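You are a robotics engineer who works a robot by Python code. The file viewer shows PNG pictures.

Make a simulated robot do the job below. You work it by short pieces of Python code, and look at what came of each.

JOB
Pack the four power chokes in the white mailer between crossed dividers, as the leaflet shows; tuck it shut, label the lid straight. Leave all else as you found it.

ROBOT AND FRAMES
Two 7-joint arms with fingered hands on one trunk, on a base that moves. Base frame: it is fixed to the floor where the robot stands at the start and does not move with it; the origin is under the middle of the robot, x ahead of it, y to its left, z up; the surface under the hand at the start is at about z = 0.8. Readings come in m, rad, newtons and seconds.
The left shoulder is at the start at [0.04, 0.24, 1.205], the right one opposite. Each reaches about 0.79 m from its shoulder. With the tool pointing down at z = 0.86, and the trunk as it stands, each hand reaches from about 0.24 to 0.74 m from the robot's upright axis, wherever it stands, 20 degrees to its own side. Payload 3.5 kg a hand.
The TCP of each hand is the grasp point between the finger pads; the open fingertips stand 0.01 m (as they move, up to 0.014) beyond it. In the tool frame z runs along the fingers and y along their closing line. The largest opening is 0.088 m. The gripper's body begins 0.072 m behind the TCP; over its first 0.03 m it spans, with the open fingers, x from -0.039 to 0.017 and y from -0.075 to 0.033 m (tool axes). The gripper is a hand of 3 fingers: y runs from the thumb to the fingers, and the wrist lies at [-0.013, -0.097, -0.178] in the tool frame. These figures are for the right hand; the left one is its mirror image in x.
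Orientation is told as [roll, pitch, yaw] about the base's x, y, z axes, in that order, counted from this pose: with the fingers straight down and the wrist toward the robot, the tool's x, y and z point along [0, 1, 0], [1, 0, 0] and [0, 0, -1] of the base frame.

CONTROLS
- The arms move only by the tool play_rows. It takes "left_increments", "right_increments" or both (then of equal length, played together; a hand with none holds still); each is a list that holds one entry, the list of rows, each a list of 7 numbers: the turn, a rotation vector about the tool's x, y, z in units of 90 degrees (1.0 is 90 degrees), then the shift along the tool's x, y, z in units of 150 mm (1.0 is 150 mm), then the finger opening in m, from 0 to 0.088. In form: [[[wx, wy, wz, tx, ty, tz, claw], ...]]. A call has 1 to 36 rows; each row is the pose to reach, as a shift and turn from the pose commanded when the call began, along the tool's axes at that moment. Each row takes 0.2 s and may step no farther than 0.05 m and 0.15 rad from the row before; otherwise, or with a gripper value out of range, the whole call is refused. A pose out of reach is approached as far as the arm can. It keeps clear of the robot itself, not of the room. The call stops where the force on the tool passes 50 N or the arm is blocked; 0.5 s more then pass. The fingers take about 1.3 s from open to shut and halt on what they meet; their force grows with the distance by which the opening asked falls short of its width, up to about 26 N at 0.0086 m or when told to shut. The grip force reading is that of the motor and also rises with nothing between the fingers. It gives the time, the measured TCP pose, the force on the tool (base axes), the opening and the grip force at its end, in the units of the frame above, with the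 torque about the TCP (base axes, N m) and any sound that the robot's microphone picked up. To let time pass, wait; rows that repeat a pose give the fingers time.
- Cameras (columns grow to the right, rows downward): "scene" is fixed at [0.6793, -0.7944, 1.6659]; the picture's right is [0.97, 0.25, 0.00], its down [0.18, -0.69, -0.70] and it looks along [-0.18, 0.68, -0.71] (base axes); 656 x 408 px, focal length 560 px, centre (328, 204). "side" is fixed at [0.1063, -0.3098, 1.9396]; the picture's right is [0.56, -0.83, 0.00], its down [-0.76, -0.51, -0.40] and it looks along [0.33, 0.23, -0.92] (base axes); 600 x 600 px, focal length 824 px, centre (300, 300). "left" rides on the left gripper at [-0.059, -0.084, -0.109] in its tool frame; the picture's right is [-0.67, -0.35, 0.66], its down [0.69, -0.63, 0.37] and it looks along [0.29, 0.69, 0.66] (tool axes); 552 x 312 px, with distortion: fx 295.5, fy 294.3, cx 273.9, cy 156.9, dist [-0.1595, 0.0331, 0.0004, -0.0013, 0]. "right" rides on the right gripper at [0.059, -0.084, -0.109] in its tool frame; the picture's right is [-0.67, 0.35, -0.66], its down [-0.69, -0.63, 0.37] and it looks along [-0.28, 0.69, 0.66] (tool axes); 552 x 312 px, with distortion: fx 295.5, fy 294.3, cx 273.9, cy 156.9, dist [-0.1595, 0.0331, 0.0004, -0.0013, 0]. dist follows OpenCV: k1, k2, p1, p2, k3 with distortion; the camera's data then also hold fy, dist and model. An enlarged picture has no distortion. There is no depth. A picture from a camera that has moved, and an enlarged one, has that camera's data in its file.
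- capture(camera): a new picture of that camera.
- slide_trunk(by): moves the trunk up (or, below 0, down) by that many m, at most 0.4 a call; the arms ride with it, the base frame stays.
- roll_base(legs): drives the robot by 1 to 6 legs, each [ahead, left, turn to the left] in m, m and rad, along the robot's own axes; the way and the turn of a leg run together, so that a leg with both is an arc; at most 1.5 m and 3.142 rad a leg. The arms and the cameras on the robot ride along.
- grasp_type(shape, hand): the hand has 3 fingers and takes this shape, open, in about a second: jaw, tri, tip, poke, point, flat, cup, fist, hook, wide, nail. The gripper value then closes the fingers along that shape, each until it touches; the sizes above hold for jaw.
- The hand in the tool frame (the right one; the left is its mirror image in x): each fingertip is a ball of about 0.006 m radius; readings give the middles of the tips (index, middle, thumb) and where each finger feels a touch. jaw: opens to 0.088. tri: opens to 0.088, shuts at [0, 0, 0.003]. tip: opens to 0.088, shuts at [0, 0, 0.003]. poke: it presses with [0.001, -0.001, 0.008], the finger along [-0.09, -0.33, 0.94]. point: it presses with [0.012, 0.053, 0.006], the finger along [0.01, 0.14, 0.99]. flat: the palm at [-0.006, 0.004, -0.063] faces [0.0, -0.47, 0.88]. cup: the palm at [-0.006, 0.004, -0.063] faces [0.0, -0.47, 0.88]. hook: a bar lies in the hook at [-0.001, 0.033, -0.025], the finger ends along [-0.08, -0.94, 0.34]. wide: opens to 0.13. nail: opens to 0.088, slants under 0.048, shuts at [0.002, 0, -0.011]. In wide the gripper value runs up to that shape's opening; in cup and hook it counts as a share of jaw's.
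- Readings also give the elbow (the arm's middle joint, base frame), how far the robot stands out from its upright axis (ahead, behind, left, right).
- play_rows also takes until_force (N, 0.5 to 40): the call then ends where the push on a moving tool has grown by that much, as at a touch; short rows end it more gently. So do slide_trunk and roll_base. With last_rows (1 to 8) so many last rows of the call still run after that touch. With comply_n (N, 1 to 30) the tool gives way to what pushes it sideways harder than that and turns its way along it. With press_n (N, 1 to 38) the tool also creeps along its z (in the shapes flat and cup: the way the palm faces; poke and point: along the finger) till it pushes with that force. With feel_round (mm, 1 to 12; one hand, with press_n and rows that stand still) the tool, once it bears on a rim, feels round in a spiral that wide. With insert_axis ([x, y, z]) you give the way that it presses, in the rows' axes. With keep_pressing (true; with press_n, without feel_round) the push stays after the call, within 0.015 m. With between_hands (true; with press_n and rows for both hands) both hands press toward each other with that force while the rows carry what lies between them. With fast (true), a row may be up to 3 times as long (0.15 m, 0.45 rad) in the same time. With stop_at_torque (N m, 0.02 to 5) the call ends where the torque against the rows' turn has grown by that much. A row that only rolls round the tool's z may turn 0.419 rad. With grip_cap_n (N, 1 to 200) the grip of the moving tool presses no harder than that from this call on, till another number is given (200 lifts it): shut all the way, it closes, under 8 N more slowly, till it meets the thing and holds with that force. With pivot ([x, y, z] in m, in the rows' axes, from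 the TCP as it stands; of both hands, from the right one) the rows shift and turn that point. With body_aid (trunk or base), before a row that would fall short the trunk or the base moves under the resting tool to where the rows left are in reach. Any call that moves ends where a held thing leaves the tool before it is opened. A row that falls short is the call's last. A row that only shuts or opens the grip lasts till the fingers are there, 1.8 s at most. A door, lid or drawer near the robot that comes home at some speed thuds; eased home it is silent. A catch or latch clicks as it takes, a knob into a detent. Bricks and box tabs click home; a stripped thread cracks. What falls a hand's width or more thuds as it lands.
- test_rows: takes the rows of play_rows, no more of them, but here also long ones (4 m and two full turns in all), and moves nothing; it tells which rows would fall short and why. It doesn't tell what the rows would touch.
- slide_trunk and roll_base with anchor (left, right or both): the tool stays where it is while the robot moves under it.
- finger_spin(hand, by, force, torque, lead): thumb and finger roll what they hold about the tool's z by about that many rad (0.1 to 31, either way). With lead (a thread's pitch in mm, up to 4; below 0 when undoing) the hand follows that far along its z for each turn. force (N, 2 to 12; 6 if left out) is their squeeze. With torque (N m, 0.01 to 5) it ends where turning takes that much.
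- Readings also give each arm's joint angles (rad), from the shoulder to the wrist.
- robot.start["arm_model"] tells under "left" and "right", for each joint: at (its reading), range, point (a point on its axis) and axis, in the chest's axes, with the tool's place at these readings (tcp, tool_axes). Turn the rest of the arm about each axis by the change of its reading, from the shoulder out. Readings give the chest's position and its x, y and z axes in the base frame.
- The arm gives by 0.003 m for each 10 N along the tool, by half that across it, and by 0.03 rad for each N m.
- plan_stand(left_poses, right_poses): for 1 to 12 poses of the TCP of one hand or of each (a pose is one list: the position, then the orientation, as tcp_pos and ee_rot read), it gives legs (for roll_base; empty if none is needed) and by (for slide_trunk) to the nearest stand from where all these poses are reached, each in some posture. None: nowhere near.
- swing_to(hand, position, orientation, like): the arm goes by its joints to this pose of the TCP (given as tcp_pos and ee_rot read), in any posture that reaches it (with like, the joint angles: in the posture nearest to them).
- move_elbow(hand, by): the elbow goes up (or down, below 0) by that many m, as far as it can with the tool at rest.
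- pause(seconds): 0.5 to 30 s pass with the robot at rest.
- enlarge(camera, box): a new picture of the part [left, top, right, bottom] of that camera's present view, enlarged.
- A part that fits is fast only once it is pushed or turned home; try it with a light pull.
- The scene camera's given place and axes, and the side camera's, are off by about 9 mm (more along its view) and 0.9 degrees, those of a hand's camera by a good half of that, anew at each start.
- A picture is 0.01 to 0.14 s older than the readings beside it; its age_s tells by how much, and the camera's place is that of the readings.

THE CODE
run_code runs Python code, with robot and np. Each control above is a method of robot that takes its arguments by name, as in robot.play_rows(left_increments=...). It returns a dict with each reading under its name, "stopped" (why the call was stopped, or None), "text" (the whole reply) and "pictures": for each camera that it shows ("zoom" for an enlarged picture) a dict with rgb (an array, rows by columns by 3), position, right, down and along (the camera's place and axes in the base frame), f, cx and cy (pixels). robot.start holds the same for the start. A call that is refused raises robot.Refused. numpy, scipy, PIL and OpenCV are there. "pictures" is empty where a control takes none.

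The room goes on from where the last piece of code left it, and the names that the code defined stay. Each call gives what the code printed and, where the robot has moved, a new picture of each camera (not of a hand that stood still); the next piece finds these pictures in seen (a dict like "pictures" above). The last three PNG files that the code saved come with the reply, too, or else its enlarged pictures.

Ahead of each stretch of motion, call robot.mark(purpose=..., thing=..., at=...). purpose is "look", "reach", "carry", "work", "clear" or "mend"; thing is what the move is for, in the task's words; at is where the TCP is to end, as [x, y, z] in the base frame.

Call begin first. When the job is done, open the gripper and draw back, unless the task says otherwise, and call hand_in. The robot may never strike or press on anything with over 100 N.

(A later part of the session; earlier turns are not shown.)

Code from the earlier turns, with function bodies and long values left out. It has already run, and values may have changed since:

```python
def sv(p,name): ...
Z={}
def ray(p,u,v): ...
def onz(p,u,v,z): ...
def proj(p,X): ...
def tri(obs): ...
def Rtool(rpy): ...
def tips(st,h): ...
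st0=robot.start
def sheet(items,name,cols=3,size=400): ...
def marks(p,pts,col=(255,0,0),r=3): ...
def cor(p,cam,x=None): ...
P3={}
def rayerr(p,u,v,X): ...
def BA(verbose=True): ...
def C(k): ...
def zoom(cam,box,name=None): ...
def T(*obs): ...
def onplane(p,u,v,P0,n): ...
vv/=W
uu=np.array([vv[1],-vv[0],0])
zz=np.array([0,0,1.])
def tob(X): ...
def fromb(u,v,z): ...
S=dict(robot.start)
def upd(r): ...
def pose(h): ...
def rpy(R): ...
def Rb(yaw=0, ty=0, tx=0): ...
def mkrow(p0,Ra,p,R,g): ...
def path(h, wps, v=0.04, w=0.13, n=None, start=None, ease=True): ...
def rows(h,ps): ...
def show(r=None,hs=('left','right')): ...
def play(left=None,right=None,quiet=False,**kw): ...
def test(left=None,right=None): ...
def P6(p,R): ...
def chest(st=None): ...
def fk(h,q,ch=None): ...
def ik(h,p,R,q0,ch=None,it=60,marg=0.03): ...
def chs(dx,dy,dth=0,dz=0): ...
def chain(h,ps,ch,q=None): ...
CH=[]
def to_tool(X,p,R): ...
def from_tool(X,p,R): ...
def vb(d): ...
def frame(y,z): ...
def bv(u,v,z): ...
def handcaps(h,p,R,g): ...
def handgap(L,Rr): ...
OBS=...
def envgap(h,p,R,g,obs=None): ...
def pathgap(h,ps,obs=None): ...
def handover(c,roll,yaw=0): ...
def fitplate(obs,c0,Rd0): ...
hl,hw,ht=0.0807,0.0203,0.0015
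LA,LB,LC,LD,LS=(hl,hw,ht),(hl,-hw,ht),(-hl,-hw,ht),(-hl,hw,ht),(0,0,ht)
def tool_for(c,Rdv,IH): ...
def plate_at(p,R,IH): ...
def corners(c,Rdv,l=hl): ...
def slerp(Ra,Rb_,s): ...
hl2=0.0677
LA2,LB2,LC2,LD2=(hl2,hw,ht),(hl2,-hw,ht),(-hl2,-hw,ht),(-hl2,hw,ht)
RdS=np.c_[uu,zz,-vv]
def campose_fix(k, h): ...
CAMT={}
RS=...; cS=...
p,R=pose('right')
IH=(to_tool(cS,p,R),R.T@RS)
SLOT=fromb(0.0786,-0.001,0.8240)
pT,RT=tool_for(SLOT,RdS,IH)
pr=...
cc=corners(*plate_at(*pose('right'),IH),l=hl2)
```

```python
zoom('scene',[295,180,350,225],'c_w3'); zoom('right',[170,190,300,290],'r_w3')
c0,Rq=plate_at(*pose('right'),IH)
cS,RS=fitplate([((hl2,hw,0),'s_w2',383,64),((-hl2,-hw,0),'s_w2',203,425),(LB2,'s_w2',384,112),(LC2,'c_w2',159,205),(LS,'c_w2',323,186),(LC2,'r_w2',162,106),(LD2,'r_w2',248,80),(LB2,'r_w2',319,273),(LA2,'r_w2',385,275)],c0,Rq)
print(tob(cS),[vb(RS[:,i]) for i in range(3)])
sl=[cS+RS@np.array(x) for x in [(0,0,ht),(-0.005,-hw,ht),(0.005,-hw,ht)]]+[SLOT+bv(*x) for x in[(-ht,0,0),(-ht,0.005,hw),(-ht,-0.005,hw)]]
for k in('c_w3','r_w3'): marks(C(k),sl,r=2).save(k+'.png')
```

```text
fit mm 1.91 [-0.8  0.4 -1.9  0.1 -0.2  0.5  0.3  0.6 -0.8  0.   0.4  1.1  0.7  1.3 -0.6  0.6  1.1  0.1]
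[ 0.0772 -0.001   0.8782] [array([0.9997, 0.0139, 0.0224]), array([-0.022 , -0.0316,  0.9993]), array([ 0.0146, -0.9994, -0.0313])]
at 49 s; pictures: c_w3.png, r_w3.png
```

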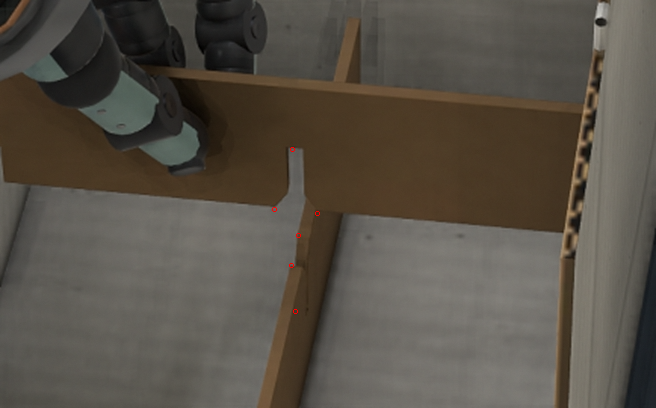

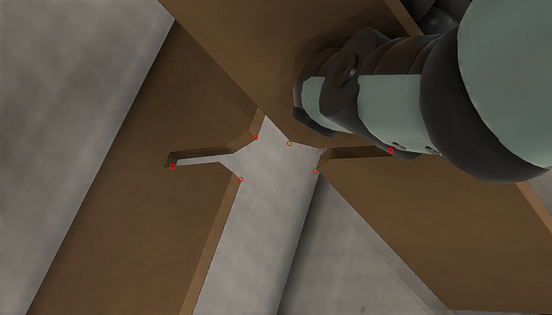

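```python
p,R=pose('right'); IH=(to_tool(cS+0.0004*uu,p,R),R.T@RS)
SLOT=fromb(0.0784,-0.001,0.8240)
pT,RT=tool_for(SLOT,RdS,IH); print(tob(pT),np.degrees(rpy(RT)))
pr=path('right',[(pT+[0,0,0.044],RT,0),(pT+[0,0,0.023],RT,0)],v=0.01)
r=play(right=pr); print(S['right_fingertips'])
zoom('scene',[295,185,350,230],'c_w3'); zoom('right',[170,170,320,300],'r_w3')
c0,Rq=plate_at(*pose('right'),IH); print(tob(c0))
sl=[c0+Rq@np.array(x) for x in [(0,0,ht),(-0.005,-hw,ht),(0.005,-hw,ht)]]+[SLOT+bv(*x) for x in[(-ht,0,0),(-ht,0.005,hw),(-ht,-0.005,hw)]]
for k in('c_w3','r_w3'): marks(C(k),sl,r=2).save(k+'.png')
zoom('side',[195,235,345,385],'s_w2')
```

```text
[ 0.0539 -0.0003  0.8333] [-17.9902  -6.1887  90.7146]
stopped: None t 49.7
right box [ 0.0529 -0.0002  0.8566] pos [ 0.4364 -0.0123  0.8566] rpy [-17.9  -6.2  90.7] F [1.1, -0.2, -0.3] w 0.0 gf 3.6
  | right_touch: [[0.0048, 0.0001, 0.0045], [-0.009, 0.0011, 0.0027], [0.0018, -0.0027, 0.003]]
  | right joints allow a turn about the tool's z of: [1.222, -4.712]
[[0.0059, 0.0042, 0.0041], [-0.0094, 0.0058, 0.0026], [0.0, -0.0073, 0.0038]]
[ 0.0773 -0.001   0.8473]
at 50 s; pictures: scene, right, side, c_w3.png, r_w3.png, s_w2.png
```

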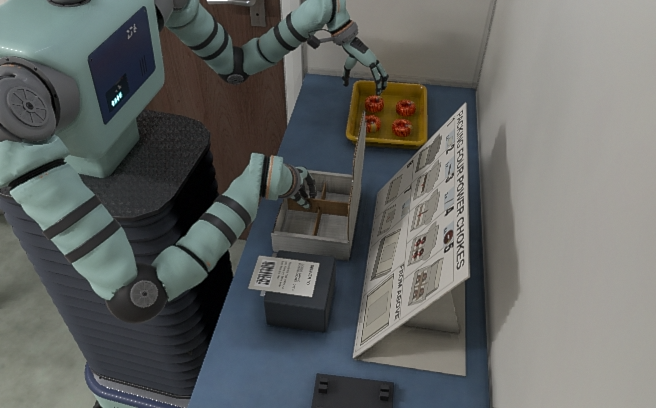

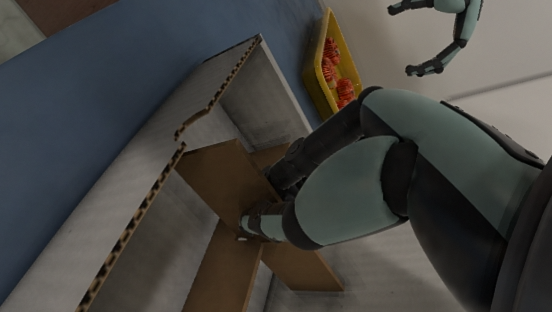

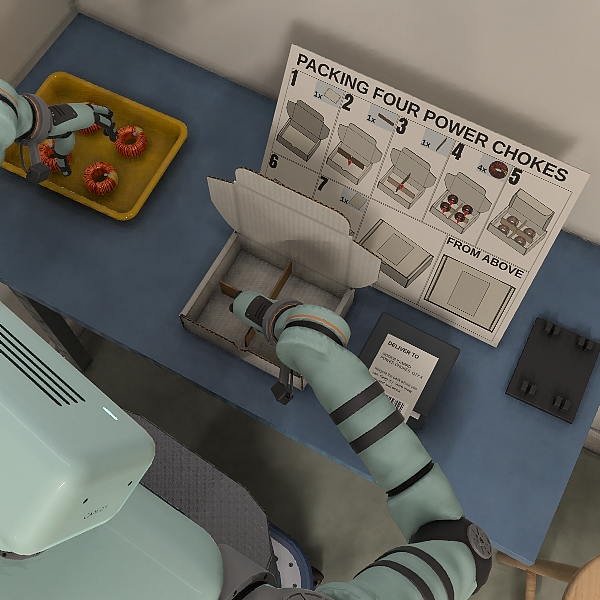

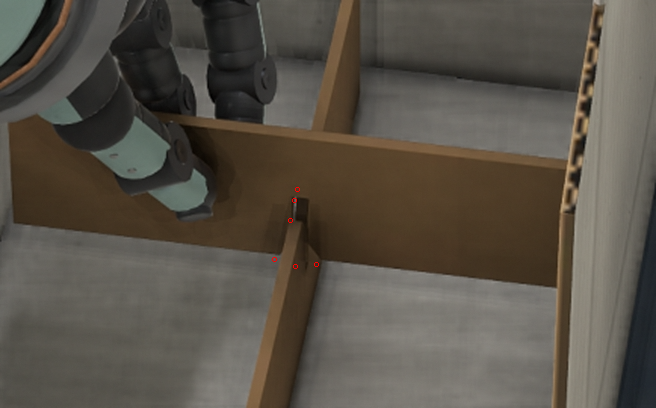

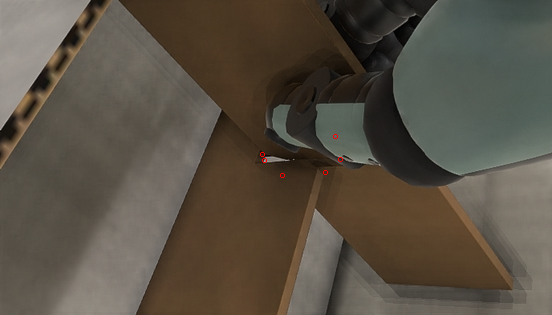

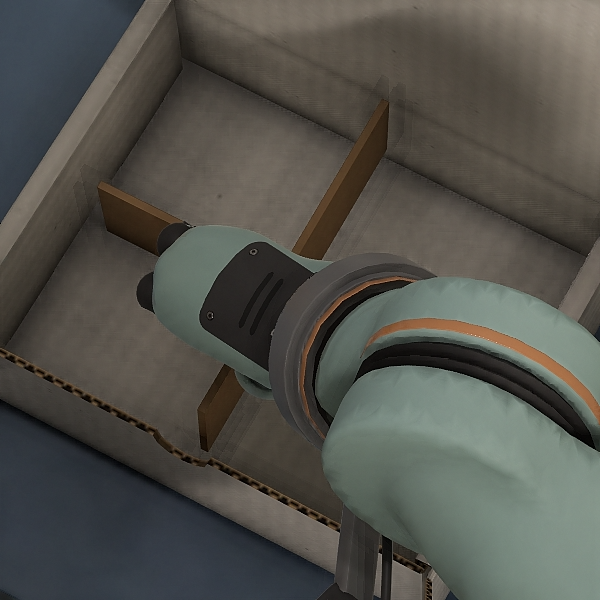

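```python
p,R=pose('right')
robot.mark(purpose='work',thing='short divider',at=[float(a) for a in p-[0,0,0.025]])
pr=[(p-[0,0,d],R,0) for d in (0.004,0.008,0.012,0.016,0.020,0.023,0.025,0.027)]
r=play(right=pr,until_force=2.0); print(S['right_fingertips'])
zoom('scene',[275,175,365,240],'c_w3'); zoom('right',[120,120,380,312],'r_w3')
zoom('side',[195,235,345,385],'s_w2')
```

```text
stopped: stopped in row 8 (right hand): the force on the tool changed by as much as was asked; the commanded pose now lies on the row's line, as far along as the tool got t 52.1
right box [0.0537 0.001  0.8303] pos [ 0.4371 -0.011   0.8303] rpy [-17.9  -6.2  90.7] F [1.2, 0.7, 0.6] w 0.0 gf 3.7
  | right_touch: [[0.0048, -0.0002, 0.0037], [-0.0089, 0.0008, 0.0029], [0.001, -0.0027, 0.0039]]
  | right joints allow a turn about the tool's z of: [1.222, -4.887]
  | stopped in row 8 (right hand): the force on the tool changed by as much as was asked; the commanded pose now lies on the row's line, as far along as the tool got
[[0.0059, 0.0042, 0.0041], [-0.0094, 0.0058, 0.0026], [0.0, -0.0073, 0.0038]]
at 52 s; pictures: scene, right, side, c_w3.png, r_w3.png, s_w2.png
```

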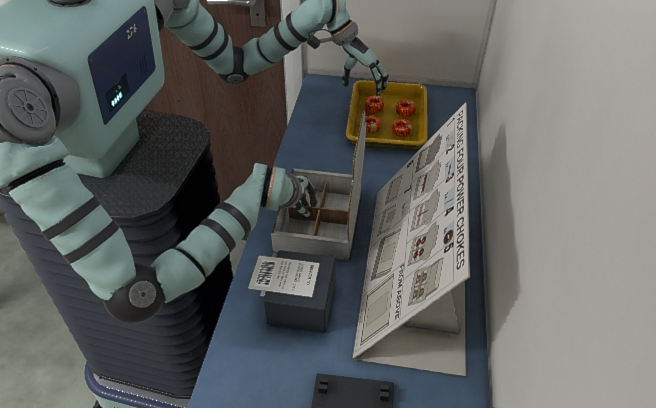

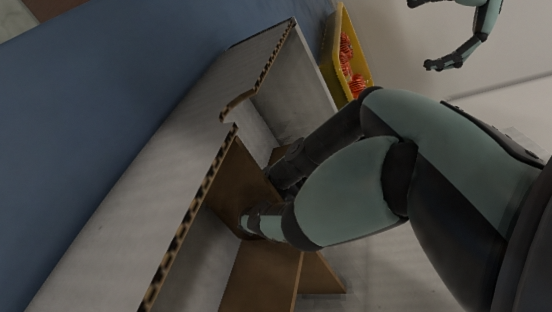

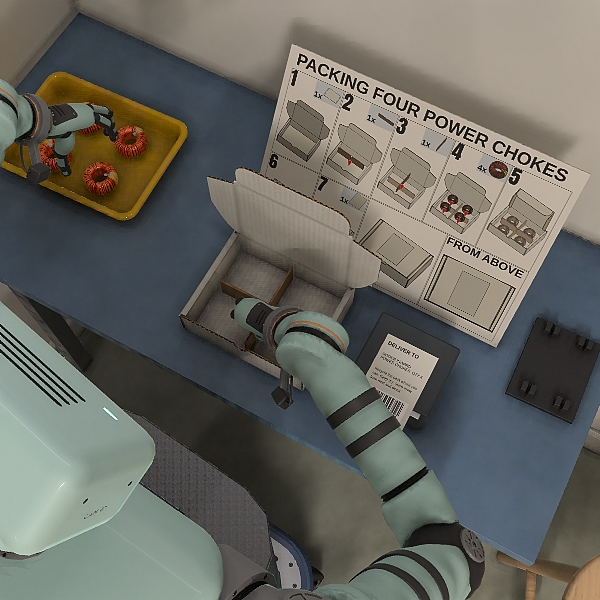

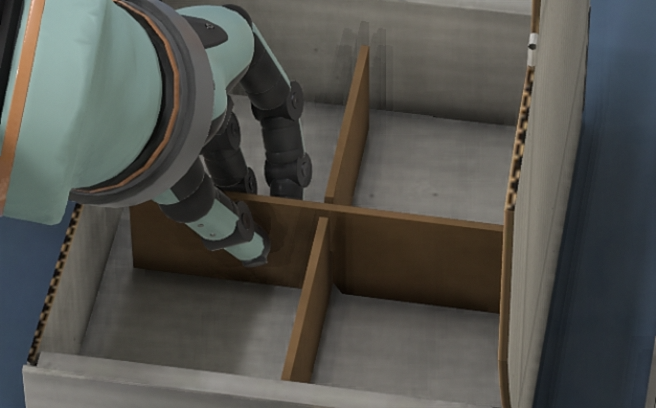

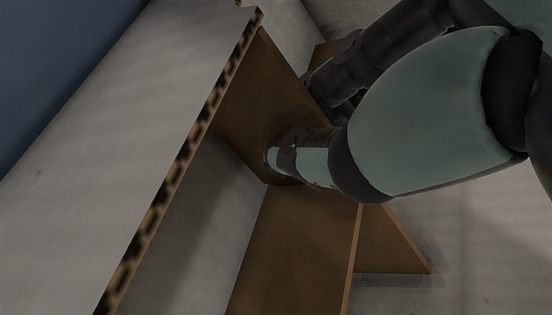

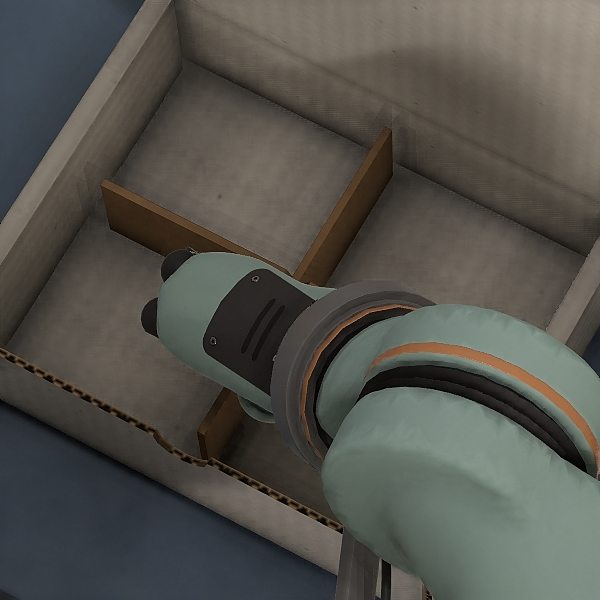

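```python
OBS['floor']=([-.07,-.6,.7],[.5,.6,.803])
OBS['long']=([.0775,-.082,.8],[.0805,.080,.8445]); OBS['short']=([.011,-.002,.8],[.147,.001,.8445])
o2={k:v for k,v in OBS.items() if k not in('floor','disp')}
for nm,(u,v) in {'RR':(.114,-.044),'RL':(.114,.043),'FR':(.044,-.044),'FL':(.044,.043)}.items():
    best=[]
    for yaw in range(-90,61,10):
        for ty in (0,8,-8):
            R=Rb(yaw,ty); g=[envgap('left',fromb(u,v,z),R,0.060,o2) for z in(0.8175,0.835,0.85)]
            m=min(min(x.values()) for x in g); best.append((m,yaw,ty,min(g[0],key=g[0].get)))
    print(nm,sorted(best,reverse=True)[:8],[b for b in best if b[2]==0])
zoom('left',[230,150,420,312],'l_c'); marks(C('l_c'),CH).save('l_c.png')
```

```text
RR [(-0.008, 60, 8, 'rw'), (-0.008, 60, 0, 'short'), (-0.008, 60, -8, 'short'), (-0.008, 50, -8, 'short'), (-0.008, -60, 8, 'rw'), (-0.008, -60, 0, 'lid'), (-0.008, -70, 0, 'rw'), (-0.008, -90, 8, 'rw')] [(-0.022, -90, 0, 'wings'), (-0.011, -80, 0, 'wings'), (-0.008, -70, 0, 'rw'), (-0.008, -60, 0, 'lid'), (-0.009, -50, 0, 'lid'), (-0.009, -40, 0, 'lid'), (-0.009, -30, 0, 'lid'), (-0.009, -20, 0, 'lid'), (-0.009, -10, 0, 'lid'), (-0.009, 0, 0, 'lid'), (-0.009, 10, 0, 'lid'), (-0.009, 20, 0, 'lid'), (-0.009, 30, 0, 'lid'), (-0.009, 40, 0, 'lid'), (-0.009, 50, 0, 'lid'), (-0.008, 60, 0, 'short')]
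RL [(-0.007, 60, 8, 'lid'), (-0.007, 60, 0, 'lw'), (-0.007, 50, -8, 'lw'), (-0.008, -60, 8, 'short'), (-0.008, -60, 0, 'short'), (-0.008, -70, 8, 'short'), (-0.008, -70, 0, 'short'), (-0.008, -80, 8, 'lw')] [(-0.022, -90, 0, 'wings'), (-0.011, -80, 0, 'wings'), (-0.008, -70, 0, 'short'), (-0.008, -60, 0, 'short'), (-0.009, -50, 0, 'lid'), (-0.009, -40, 0, 'lid'), (-0.009, -30, 0, 'lid'), (-0.009, -20, 0, 'lid'), (-0.009, -10, 0, 'lid'), (-0.009, 0, 0, 'lid'), (-0.009, 10, 0, 'lid'), (-0.009, 20, 0, 'lid'), (-0.009, 30, 0, 'lid'), (-0.009, 40, 0, 'lid'), (-0.009, 50, 0, 'lid'), (-0.007, 60, 0, 'lw')]
FR [(-0.006, 40, 8, 'long'), (-0.006, -40, -8, 'long'), (-0.007, 40, 0, 'front'), (-0.007, -40, 0, 'front'), (-0.007, -50, -8, 'long'), (-0.008, 60, 0, 'short'), (-0.008, 60, -8, 'short'), (-0.008, 50, 8, 'long')] [(-0.008, -90, 0, 'rw'), (-0.009, -80, 0, 'rw'), (-0.008, -70, 0, 'rw'), (-0.008, -60, 0, 'long'), (-0.008, -50, 0, 'long'), (-0.007, -40, 0, 'front'), (-0.01, -30, 0, 'front'), (-0.01, -20, 0, 'front'), (-0.01, -10, 0, 'front'), (-0.01, 0, 0, 'front'), (-0.01, 10, 0, 'front'), (-0.01, 20, 0, 'front'), (-0.01, 30, 0, 'front'), (-0.007, 40, 0, 'front'), (-0.008, 50, 0, 'long'), (-0.008, 60, 0, 'short')]
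FL [(-0.006, 40, 8, 'long'), (-0.006, -40, -8, 'long'), (-0.007, 60, 0, 'lw'), (-0.007, 40, 0, 'front'), (-0.007, -40, 0, 'front'), (-0.007, -50, -8, 'long'), (-0.008, 50, 8, 'long'), (-0.008, 50, 0, 'long')] [(-0.009, -90, 0, 'lw'), (-0.008, -80, 0, 'lw'), (-0.008, -70, 0, 'short'), (-0.008, -60, 0, 'long'), (-0.008, -50, 0, 'long'), (-0.007, -40, 0, 'front'), (-0.01, -30, 0, 'front'), (-0.01, -20, 0, 'front'), (-0.01, -10, 0, 'front'), (-0.01, 0, 0, 'front'), (-0.01, 10, 0, 'front'), (-0.01, 20, 0, 'front'), (-0.01, 30, 0, 'front'), (-0.007, 40, 0, 'front'), (-0.008, 50, 0, 'long'), (-0.007, 60, 0, 'lw')]
at 52 s; pictures: l_c.png
```

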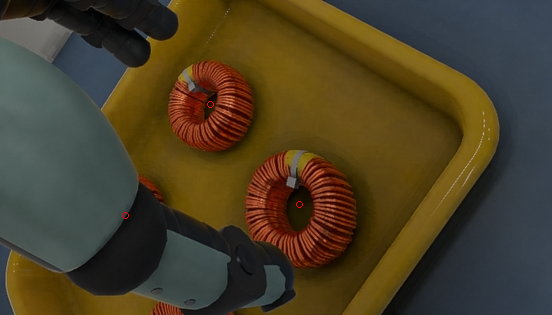

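```python
zoom('scene',[330,30,410,105],'c_lh'); zoom('side',[30,90,130,190],'s_lh')
p,R=pose('left')
pts,rad=handcaps('left',p,R,0.0705)
marks(C('c_lh'),pts,r=2).save('c_lh.png'); marks(C('s_lh'),pts,r=2).save('s_lh.png')
zoom('left',[120,80,360,312],'l_lh'); marks(C('l_lh'),pts,r=2).save('l_lh.png')
```

```text
at 52 s; pictures: c_lh.png, s_lh.png, l_lh.png
```

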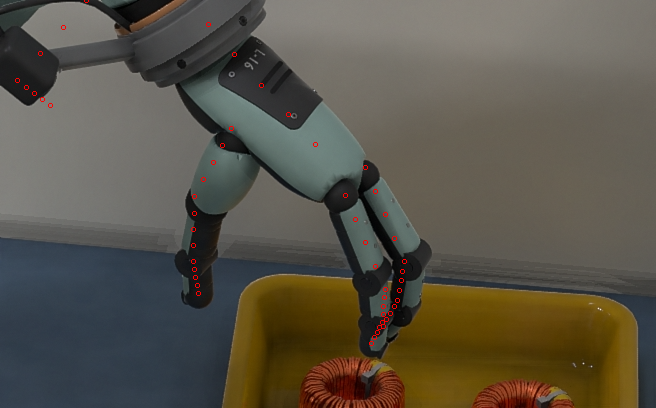

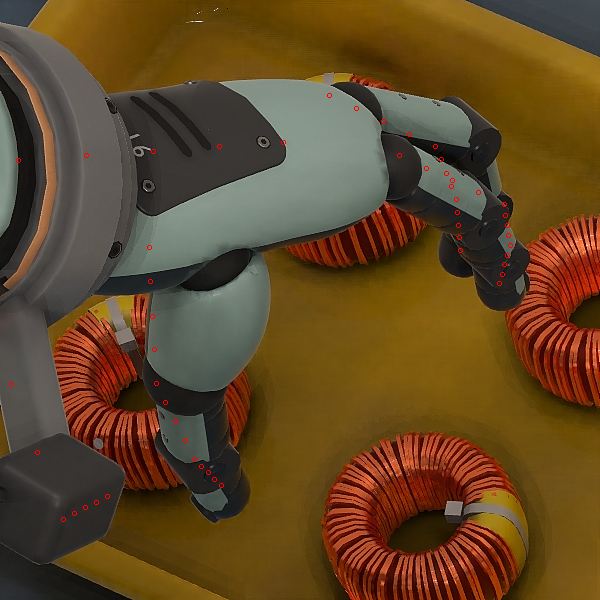

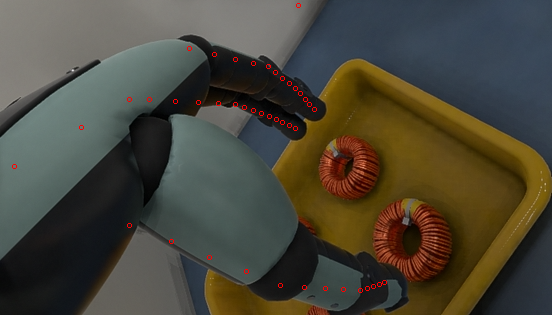

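```python
p,R=pose('left')
for n,a,b in [('iMCP',(343,194),(402,167)),('iPIP',(371,275),(484,215)),('iDIP',(374,323),(500,262)),('mMCP',(365,176),(352,108)),('mPIP',(412,253),(472,132)),('mDIP',(403,308),(470,196)),('tCMC',(232,148),(215,285)),('tMCP',(207,190),(195,378)),('tIP',(195,257),(208,470)),('cam',(22,66),(60,498))]:
    X,e=T(('c_lh',*a),('s_lh',*b)); print(n,to_tool(X,p,R),e)
print(S['left_fingertips'])
# choke size
for k,pts2 in [('s_lh',[(323,525),(528,535)])]:
    print(np.linalg.norm(onz(C(k),*pts2[0],0.816)-onz(C(k),*pts2[1],0.816)))
zoom('side',[75,155,125,205],'s_c4'); zoom('scene',[385,112,420,142],'c_c3')
th=np.linspace(0,2*np.pi,24,endpoint=False)
def ring(c,r,dz): return c+np.c_[r*np.cos(th),r*np.sin(th),0*th+dz]
marks(C('s_c4'),np.r_[ring(CH[3],0.0255,0.006),ring(CH[3],0.0255,-0.006),ring(CH[3],0.011,0.006)],col=(0,255,255),r=2).save('s_c4.png')
marks(C('c_c3'),np.r_[ring(CH[2],0.0255,0.006),ring(CH[2],0.0255,-0.006),ring(CH[2],0.011,0.006)],col=(0,255,255),r=2).save('c_c3.png')
```

```text
iMCP [-0.0124  0.0259 -0.0688] [0.001, 0.001]
iPIP [-0.0122  0.0406 -0.0341] [0.0007, 0.0007]
iDIP [-0.0079  0.0422 -0.0087] [0.0004, 0.0004]
mMCP [ 0.0083  0.0287 -0.0673] [0.0003, 0.0003]
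mPIP [ 0.0041  0.0527 -0.0385] [0.0006, 0.0006]
mDIP [ 0.0112  0.0494 -0.0076] [0.0006, 0.0006]
tCMC [-0.0108 -0.025  -0.077 ] [0.0017, 0.0017]
tMCP [-0.0083 -0.0373 -0.0525] [0.0025, 0.0025]
tIP [-0.005  -0.0432 -0.017 ] [0.0022, 0.0022]
cam [-0.064  -0.0943 -0.1267] [0.0003, 0.0003]
[[-0.0051, 0.0412, 0.0023], [0.0092, 0.0413, 0.0035], [0.0001, -0.0417, 0.0022]]
0.05419951470212325
at 52 s; pictures: s_c4.png, c_c3.png
```

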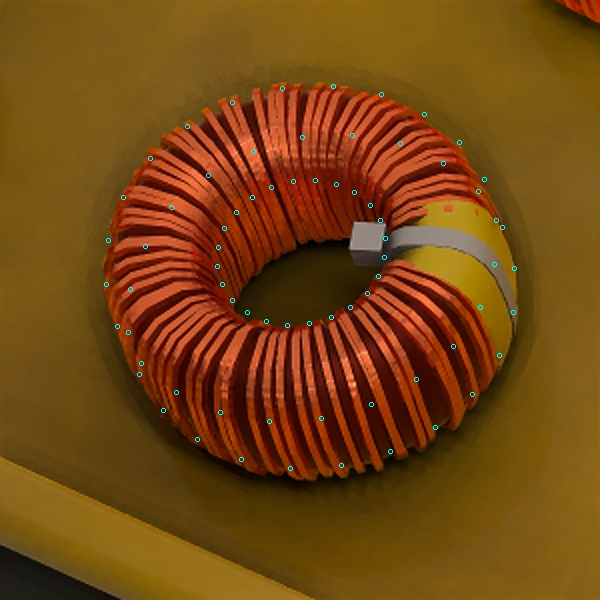

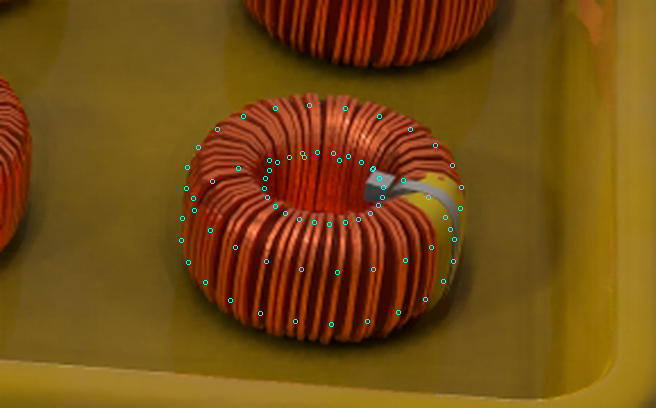

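```python
def handcaps(h,p,R,g,n=6):
    a=g/2+0.006; s=(a-0.0125)/(0.0413-0.0125)
    L=lambda x,y: np.array(x)*(1-s)+np.array(y)*s
    # left-hand tool frame
    I=[(-0.0124,0.0259,-0.0688),L((-0.012,0.030,-0.031),(-0.012,0.0406,-0.0341)),L((-0.007,0.021,-0.006),(-0.0079,0.0422,-0.0087)),(-0.005,a,0.0025)]
    M=[(0.0083,0.0287,-0.0673),L((0.008,0.038,-0.031),(0.006,0.0527,-0.0385)),L((0.010,0.025,-0.002),(0.011,0.0494,-0.0076)),(0.009,a,0.0035)]
    Tm=[(-0.009,-0.025,-0.077),L((-0.006,-0.028,-0.05),(-0.006,-0.0373,-0.0525)),L((-0.003,-0.0205,-0.015),(-0.003,-0.0432,-0.017)),(0,-a,0.0022)]
    caps=[]
    for J in(I,M): caps+=[(J[0],J[1],0.008),(J[1],J[2],0.0073),(J[2],J[3],0.0063)]
    caps+=[(Tm[0],Tm[1],0.014),(Tm[1],Tm[2],0.0078),(Tm[2],Tm[3],0.0065)]
    caps+=[((-0.001,0.010,-0.082),(0.010,-0.04,-0.118),0.023),((0.013,-0.072,-0.145),(0.013,-0.097,-0.178),0.043),((-0.061,-0.090,-0.118),(-0.066,-0.098,-0.13),0.018),((-0.064,-0.096,-0.127),(-0.02,-0.075,-0.15),0.008)]
    m=np.array([-1,1,1]) if h=='right' else np.ones(3)
    t=np.linspace(0,1,n)[:,None]
    P=np.concatenate([np.array(a_)*(1-t)+np.array(b_)*t for a_,b_,r_ in caps])*m
    return p+P@R.T,np.repeat([c[2] for c in caps],n)
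def mingap(h,p,R,g,obs):
    a,ra=handcaps(h,p,R,g); a=tob(a); out=[]
    for n,(lo,hi) in obs.items():
        q=np.maximum(np.array(lo)-a,a-np.array(hi)); d=np.linalg.norm(np.maximum(q,0),axis=1)+np.minimum(q.max(1),0)-ra; out.append(d.min())
    return np.array(out)
from scipy.optimize import minimize
PL={}
for nm,(u,v) in {'RR':(.114,-.044),'RL':(.114,.043),'FR':(.044,-.044),'FL':(.044,.043)}.items():
    for y0 in (-60,55):
        def f(x):
            R=Rb(x[2]*1000,0,x[3]*1000)
            return -min(mingap('left',fromb(u+x[0],v+x[1],z),R,0.055,o2).min() for z in(0.8195,0.835))+0.02*np.hypot(x[0],x[1])+0.02*abs(x[3])
        s=minimize(f,[0,0,y0/1000,0],method='Nelder-Mead',options=dict(initial_simplex=np.array([0,0,y0/1000,0])+np.r_[np.zeros((1,4)),np.diag([.004,.004,.01,.005])],xatol=2e-4,fatol=1e-4))
        x=s.x; R=Rb(x[2]*1000,0,x[3]*1000)
        print(nm,'u,v',round(u+x[0],4),round(v+x[1],4),'yaw,tx',(x[2:]*1000).round(0),dict(zip(o2,(mingap('left',fromb(u+x[0],v+x[1],0.8195),R,0.055,o2)*1000).round(1).tolist())))
```

```text
RR u,v 0.1115 -0.0428 yaw,tx [-61.  -2.] {'front': 59.3, 'lw': 77.2, 'rw': 1.8, 'lid': 2.0, 'wings': 1.9, 'long': 1.6, 'short': 1.7}
RR u,v 0.1105 -0.0366 yaw,tx [60. -3.] {'front': 74.9, 'lw': 75.3, 'rw': 8.6, 'lid': 3.9, 'wings': 4.2, 'long': 5.8, 'short': -7.0}
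RL u,v 0.1118 0.0477 yaw,tx [-63.  -3.] {'front': 58.1, 'lw': 2.7, 'rw': 91.8, 'lid': 2.8, 'wings': 3.0, 'long': 2.9, 'short': 2.8}
RL u,v 0.1108 0.043 yaw,tx [52. -6.] {'front': 64.1, 'lw': 0.8, 'rw': 53.2, 'lid': 1.8, 'wings': 1.4, 'long': 0.9, 'short': 0.8}
FR u,v 0.0359 -0.0409 yaw,tx [-58.   3.] {'front': 2.1, 'lw': 87.8, 'rw': 2.0, 'lid': 74.6, 'wings': 73.9, 'long': 2.0, 'short': 2.1}
FR u,v 0.0405 -0.0366 yaw,tx [60. -3.] {'front': 12.2, 'lw': 75.3, 'rw': 8.6, 'lid': 73.9, 'wings': 73.1, 'long': 2.6, 'short': -7.0}
FL u,v 0.0368 0.0491 yaw,tx [-61.   1.] {'front': 3.5, 'lw': 2.9, 'rw': 92.1, 'lid': 76.3, 'wings': 75.5, 'long': 2.9, 'short': 2.9}
FL u,v 0.0368 0.0417 yaw,tx [48. -4.] {'front': 2.1, 'lw': 2.0, 'rw': 58.8, 'lid': 73.6, 'wings': 72.8, 'long': 2.0, 'short': 2.1}
at 52 s; pictures: none, as the robot has not moved
```

```python
sc=cor(st0['pictures']['side'],'side')
print('wall',[tob(onz(sc,u,v,0.802)) for u,v in [(78,13),(0,104)]])
CH=[]
for a,b in [((164,331),(325,47)),((261,220),(485,68)),((392,290),(466,168)),((303,400),(305,148))]:
    CH.append(T(('s_ch',*a),('c_b3',*b))[0])
print(tob(CH))
def chk_tcp(c,R,z=0.8205):
    q=np.array(c)-R[:,0]*0.001; q[2]=z; return q
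p,R=pose('right')
RA=Rb(-45); a4=chk_tcp(CH[3],RA)
robot.mark(purpose='clear',thing='short divider',at=[float(a) for a in fromb(0.06,-0.20,0.95)])
pr=[(p,R,0.016)]+path('right',[(p+[0,0,0.04],R,0.02),(fromb(0.05,-0.08,0.915),None,0.02),(fromb(0.06,-0.20,0.95),Rb(80,-15),0.02)],start=(p,R,0.016),v=0.035)
pl0=pose('left')
pl=[(*pl0,0.07)]+path('left',[(a4+[0,0,0.06],Rb(-38),0.068),(a4+[0,0,0.03],RA,0.066)],n=len(pr)-1)
print(len(pr),len(pl),pathgap('right',pr[1:])); t=test(left=pl,right=pr)
if 'every row' in t['text']:
    r=play(left=pl,right=pr)
    zoom('left',[200,130,420,312],'l_c'); marks(C('l_c'),np.r_[ring(CH[3],0.0255,0.006),tips(S,'left')],col=(0,255,255),r=2).save('l_c.png')
    zoom('side',[180,230,360,410],'s_ld'); zoom('scene',[270,165,370,250],'c_ld')
```

```text
wall [array([0.4168, 0.5751, 0.802 ]), array([0.1948, 0.5789, 0.802 ])]
[[0.1512 0.4337 0.8144]
 [0.2348 0.4285 0.8142]
 [0.2308 0.3409 0.8148]
 [0.1505 0.344  0.8154]]
11 11 {'front': 0.03, 'lw': 0.053, 'rw': 0.046, 'lid': 0.079, 'wings': 0.076, 'floor': 0.037, 'disp': 0.045, 'long': 0.008, 'short': 0.005}
every row is in reach
left fingertips at the last pose, as now bent (base frame): [[0.529, 0.309, 0.848], [0.538, 0.32, 0.848], [0.468, 0.366, 0.849]]
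right fingertips at the last pose, as now bent (base frame): [[0.458, -0.207, 0.944], [0.472, -0.206, 0.949], [0.462, -0.219, 0.947]]
stopped: None t 56.5
left box [0.1479 0.344  0.8507] pos [0.4988 0.3393 0.8507] rpy [ -0.2   0.2 -39.7] F [-0.2, -0.2, 0.4] w 0.0648 gf 0.2
right box [ 0.0583 -0.2014  0.9491] pos [ 0.4607 -0.2121  0.9491] rpy [-15.   -0.3  85.1] F [0.3, 0.1, -1.0] w 0.0184 gf 0.0
  | left joints allow a turn about the tool's z of: [3.84, -3.665]
  | right joints allow a turn about the tool's z of: [2.443, -4.189]
at 56 s; pictures: scene, right, left, side, l_c.png, s_ld.png, c_ld.png
```

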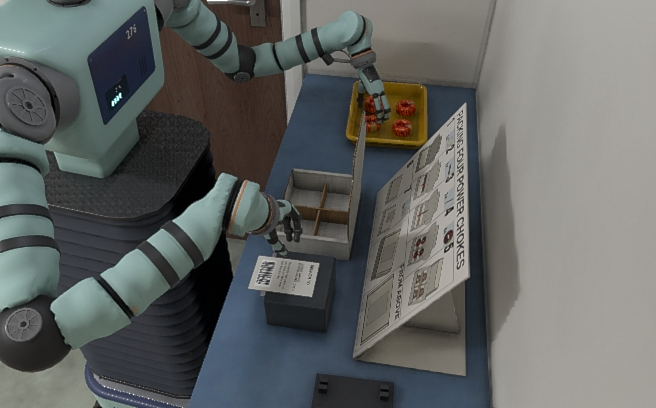

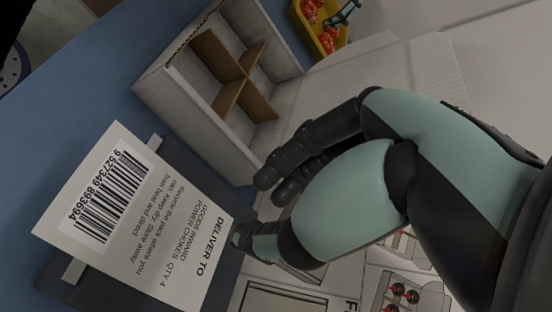

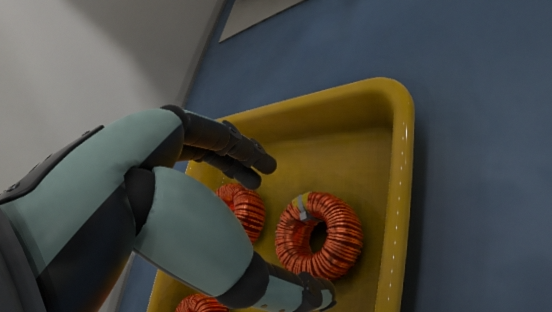

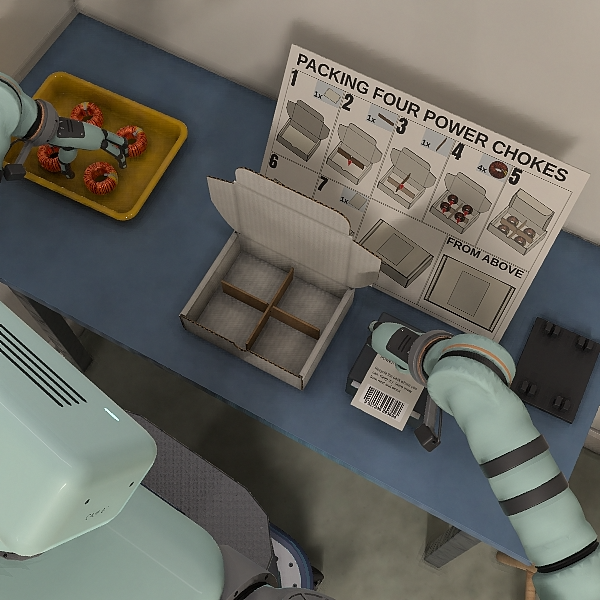

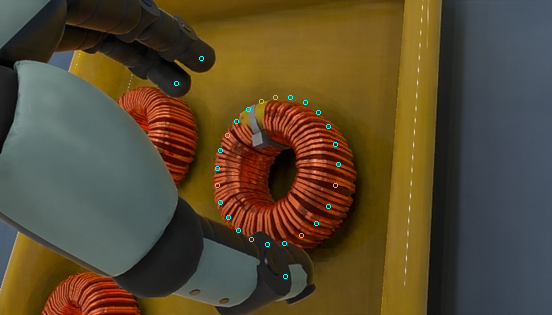

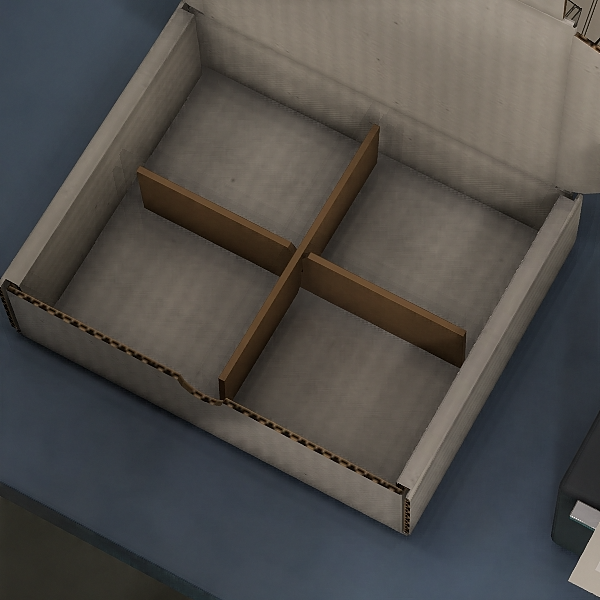

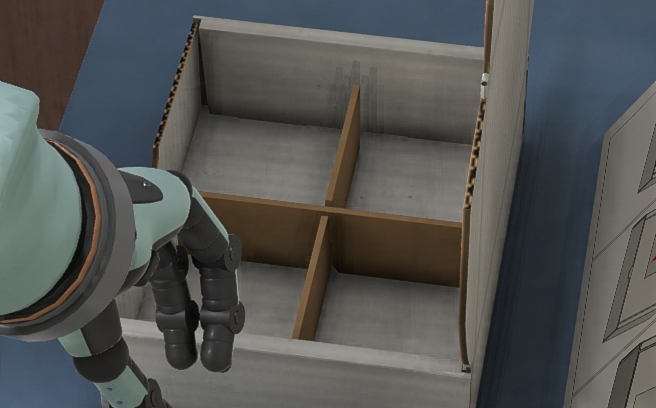

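```python
for n,(k,u,v) in {'L':('s_ld',139,169),'R':('s_ld',465,333),'back':('s_ld',379,126),'front':('s_ld',222,380)}.items(): print(n,tob(onz(C(k),u,v,0.8445)))
a4=chk_tcp(CH[3],RA,0.8195)
robot.mark(purpose='reach',thing='power choke',at=[float(a) for a in a4])
pl=path('left',[(a4,RA,0.060)],v=0.012)+[(a4,RA,0.0)]*2
r=play(left=pl,grip_cap_n=10); print(S['left_fingertips'])
zoom('left',[200,130,420,312],'l_c')
```

```text
L [0.0789 0.0775 0.8445]
R [ 0.0793 -0.0834  0.8445]
back [ 0.1472 -0.0045  0.8445]
front [ 0.0114 -0.0032  0.8445]
stopped: None t 58.9
left box [0.1517 0.3445 0.8197] pos [0.5025 0.3402 0.8197] rpy [  0.2  -0.2 -39.8] F [0.6, 0.7, 0.5] w 0.0459 gf 9.7
  | left_mean force: [0.07, -0.1, -0.06]
  | left_touch: [[-0.0038, 0.0241, 0.0029], [0.0082, 0.0244, 0.0042], [0.0002, -0.0276, 0.0023]]
  | right_mean force: [0.03, 0.15, 0.11]
  | left joints allow a turn about the tool's z of: [3.665, -3.665]
[[-0.0052, 0.0282, 0.0025], [0.0084, 0.0278, 0.0037], [-0.0003, -0.0307, 0.0024]]
at 59 s; pictures: scene, left, side, l_c.png
```

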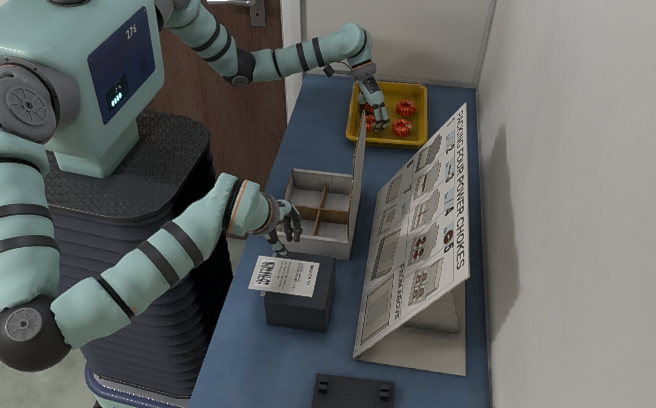

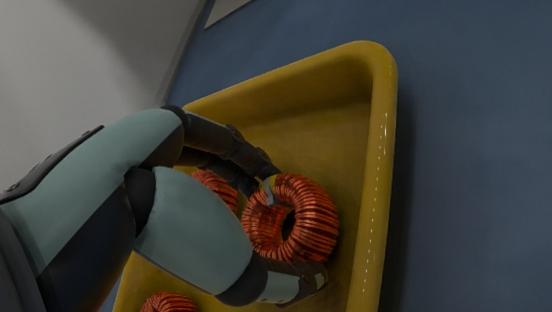

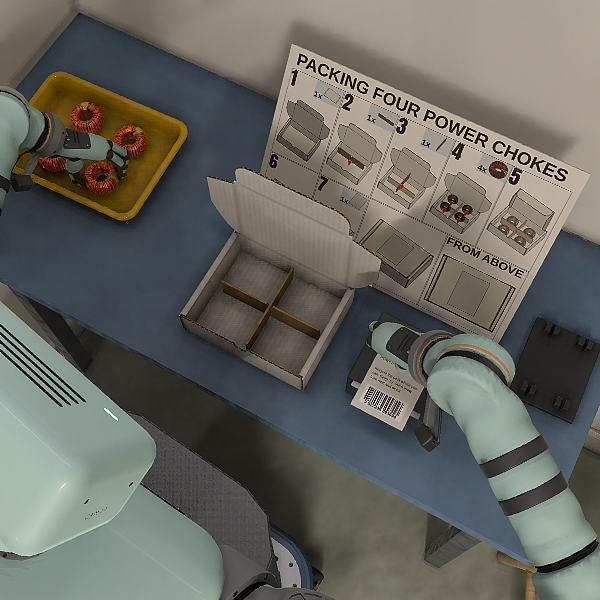

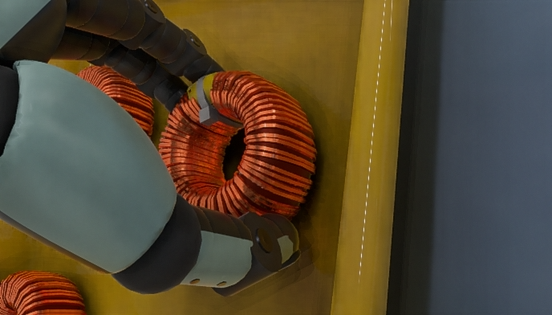

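```python
OBS['long']=([.0776,-.084,.8],[.0806,.078,.8445]); OBS['short']=([.011,-.0053,.8],[.147,-.0023,.8445])
o2={k:v for k,v in OBS.items() if k not in('floor','disp')}
def cellpose(u,v,y0=-60,g=0.055):
    def f(x):
        R=Rb(x[2]*1000,0,x[3]*1000)
        return -min(mingap('left',fromb(u+x[0],v+x[1],z),R,g,o2).min() for z in(0.821,0.835))+0.02*np.hypot(x[0],x[1])+0.1*abs(x[3])
    s=minimize(f,[0,0,y0/1000,0],method='Nelder-Mead',options=dict(initial_simplex=np.array([0,0,y0/1000,0])+np.r_[np.zeros((1,4)),np.diag([.004,.004,.01,.005])],xatol=2e-4,fatol=1e-4))
    x=s.x; R=Rb(x[2]*1000,0,x[3]*1000); P=fromb(u+x[0],v+x[1],0.821)
    print(tob(P),(x[2:]*1000).round(0),dict(zip(o2,(mingap('left',P,R,g,o2)*1000).round(1).tolist())))
    return P,R
PL={nm:cellpose(*uv) for nm,uv in {'RR':(.112,-.045),'RL':(.112,.046),'FR':(.037,-.043),'FL':(.037,.048)}.items()}
def carry_to(nm,hover=0.055):
    p,R=pose('left'); P,RP=PL[nm]; b=tob(P); s=tob(p)
    robot.mark(purpose='carry',thing='power choke',at=[float(a) for a in P])
    w=[(p+[0,0,0.025],R,0),(fromb(s[0]-0.02,s[1]-0.03,0.885),slerp(R,RP,0.15),0),(fromb(min(0.075,b[0]+0.03),0.175,0.905),slerp(R,RP,0.7),0),(fromb(min(b[0],0.098),b[1]+0.03,0.897),RP,0),(P+[0,0,hover],RP,0)]
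    return path('left',w,v=0.04)
pl=carry_to('RR'); print(len(pl),pathgap('left',[(a,b,0.05) for a,b,c in pl])); t=test(left=pl)
print('hands',handgap((*PL['RR'],0.055),(*pose('right'),0.02)))
if 'every row' in t['text']:
    r=play(left=pl); print(S['left_fingertips'])
    zoom('left',[150,60,480,312],'l_c'); marks(C('l_c'),np.r_[ring(PL['RR'][0],0.0255,-0.017),[fromb(0.151,-0.0905,0.8035),fromb(0.079,-0.0038,0.8445),P3['BRt']]],col=(0,255,255),r=2).save('l_c.png')
    zoom('side',[200,220,370,390],'s_ld'); marks(C('s_ld'),tips(S,'left')).save('s_ld.png')
```

```text
[ 0.1112 -0.0441  0.821 ] [-59.  -1.] {'front': 62.1, 'lw': 81.4, 'rw': 0.6, 'lid': 1.3, 'wings': 0.6, 'long': 0.6, 'short': 0.5}
[0.1107 0.0478 0.821 ] [-64.   2.] {'front': 68.8, 'lw': 3.5, 'rw': 88.1, 'lid': 4.5, 'wings': 4.3, 'long': 3.5, 'short': 3.5}
[ 0.0367 -0.0435  0.821 ] [-57.  -0.] {'front': 1.3, 'lw': 84.1, 'rw': 1.1, 'lid': 74.1, 'wings': 73.1, 'long': 1.1, 'short': 1.0}
[0.0367 0.047  0.821 ] [-62.   0.] {'front': 4.2, 'lw': 4.2, 'rw': 89.3, 'lid': 77.7, 'wings': 77.0, 'long': 4.3, 'short': 4.3}
15 {'front': 0.066, 'lw': 0.038, 'rw': 0.018, 'lid': 0.002, 'wings': 0.001, 'floor': 0.027, 'disp': 0.065, 'long': 0.026, 'short': 0.025}
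every row is in reach
left fingertips at the last pose, as now bent (base frame): [[0.512, -0.078, 0.873], [0.524, -0.069, 0.873], [0.481, -0.027, 0.873]]
hands 0.11035088225971981
stopped: None t 62.4
left box [ 0.1124 -0.0467  0.8767] pos [ 0.5    -0.053   0.8767] rpy [  0.2  -1.2 -53.2] F [-0.1, -0.1, -1.7] w 0.0446 gf 10.1
  | left_touch: [[-0.0057, 0.0247, 0.0031], [0.0079, 0.0242, 0.0034], [-0.0004, -0.0265, 0.0025]]
  | left joints allow a turn about the tool's z of: [3.84, -0.873]
[[-0.0052, 0.0282, 0.0025], [0.0088, 0.0272, 0.0029], [-0.0003, -0.0307, 0.0024]]
at 62 s; pictures: scene, left, side, l_c.png, s_ld.png
```

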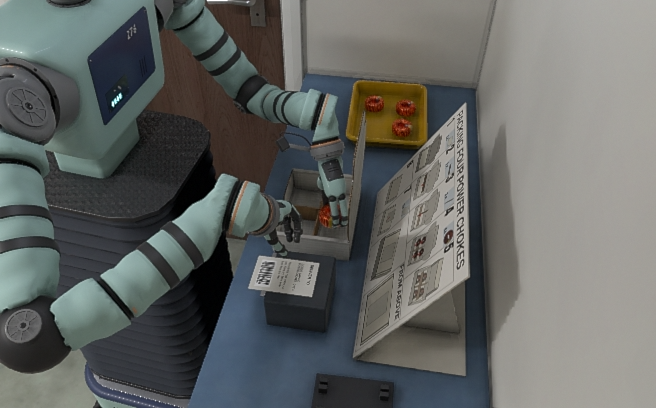

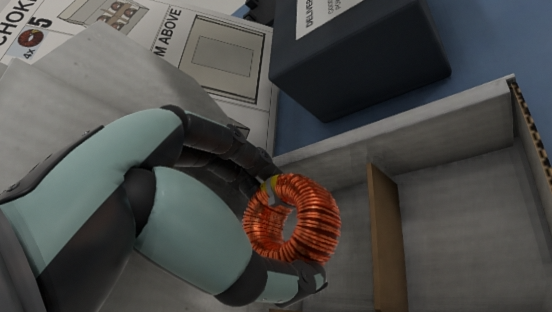

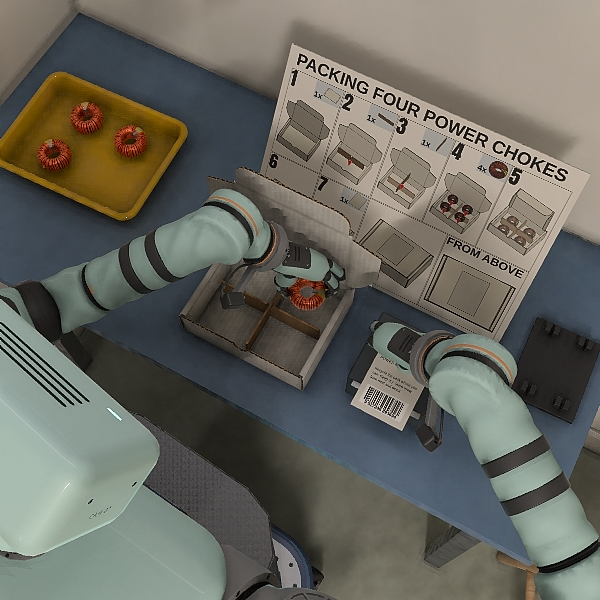

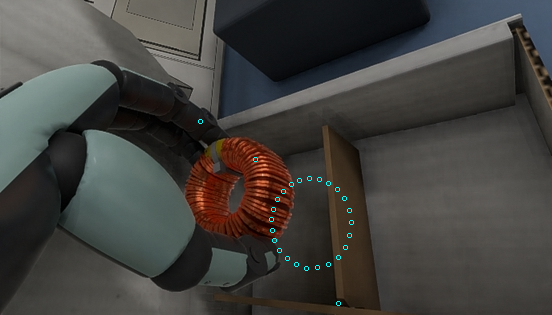

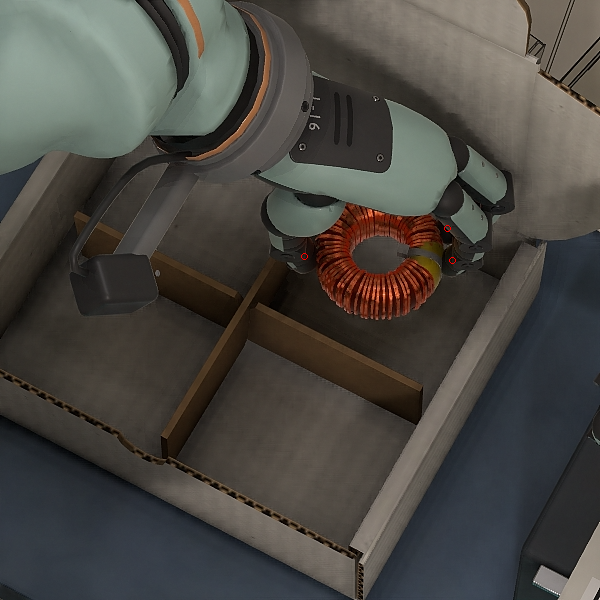

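```python
P,RP=PL['RR']
pl=path('left',[(P+[0,0,0.04],RP,0),(P-[0,0,0.003],RP,0)],v=0.008,ease=False)
r=play(left=pl,until_force=3); print(S['left_fingertips'])
zoom('side',[200,220,370,390],'s_ld'); zoom('scene',[290,175,370,250],'c_ld'); zoom('left',[150,60,480,312],'l_c')
```

```text
stopped: stopped in row 8 (left hand): the force on the tool changed by as much as was asked; the commanded pose now lies on the row's line, as far along as the tool got t 65.4
left box [ 0.1103 -0.0453  0.8221] pos [ 0.4978 -0.0518  0.8221] rpy [ -0.1  -1.6 -53.7] F [-1.0, -0.1, -1.0] w 0.0452 gf 10.4
  | left_touch: [[-0.0042, 0.0238, 0.0033], [0.0085, 0.024, 0.0025], [0.0003, -0.0264, 0.002]]
  | left joints allow a turn about the tool's z of: [3.491, -0.873]
  | stopped in row 8 (left hand): the force on the tool changed by as much as was asked; the commanded pose now lies on the row's line, as far along as the tool got
[[-0.004, 0.0282, 0.0028], [0.0088, 0.0272, 0.0029], [-0.0003, -0.0307, 0.0024]]
at 65 s; pictures: scene, left, side, s_ld.png, c_ld.png, l_c.png
```

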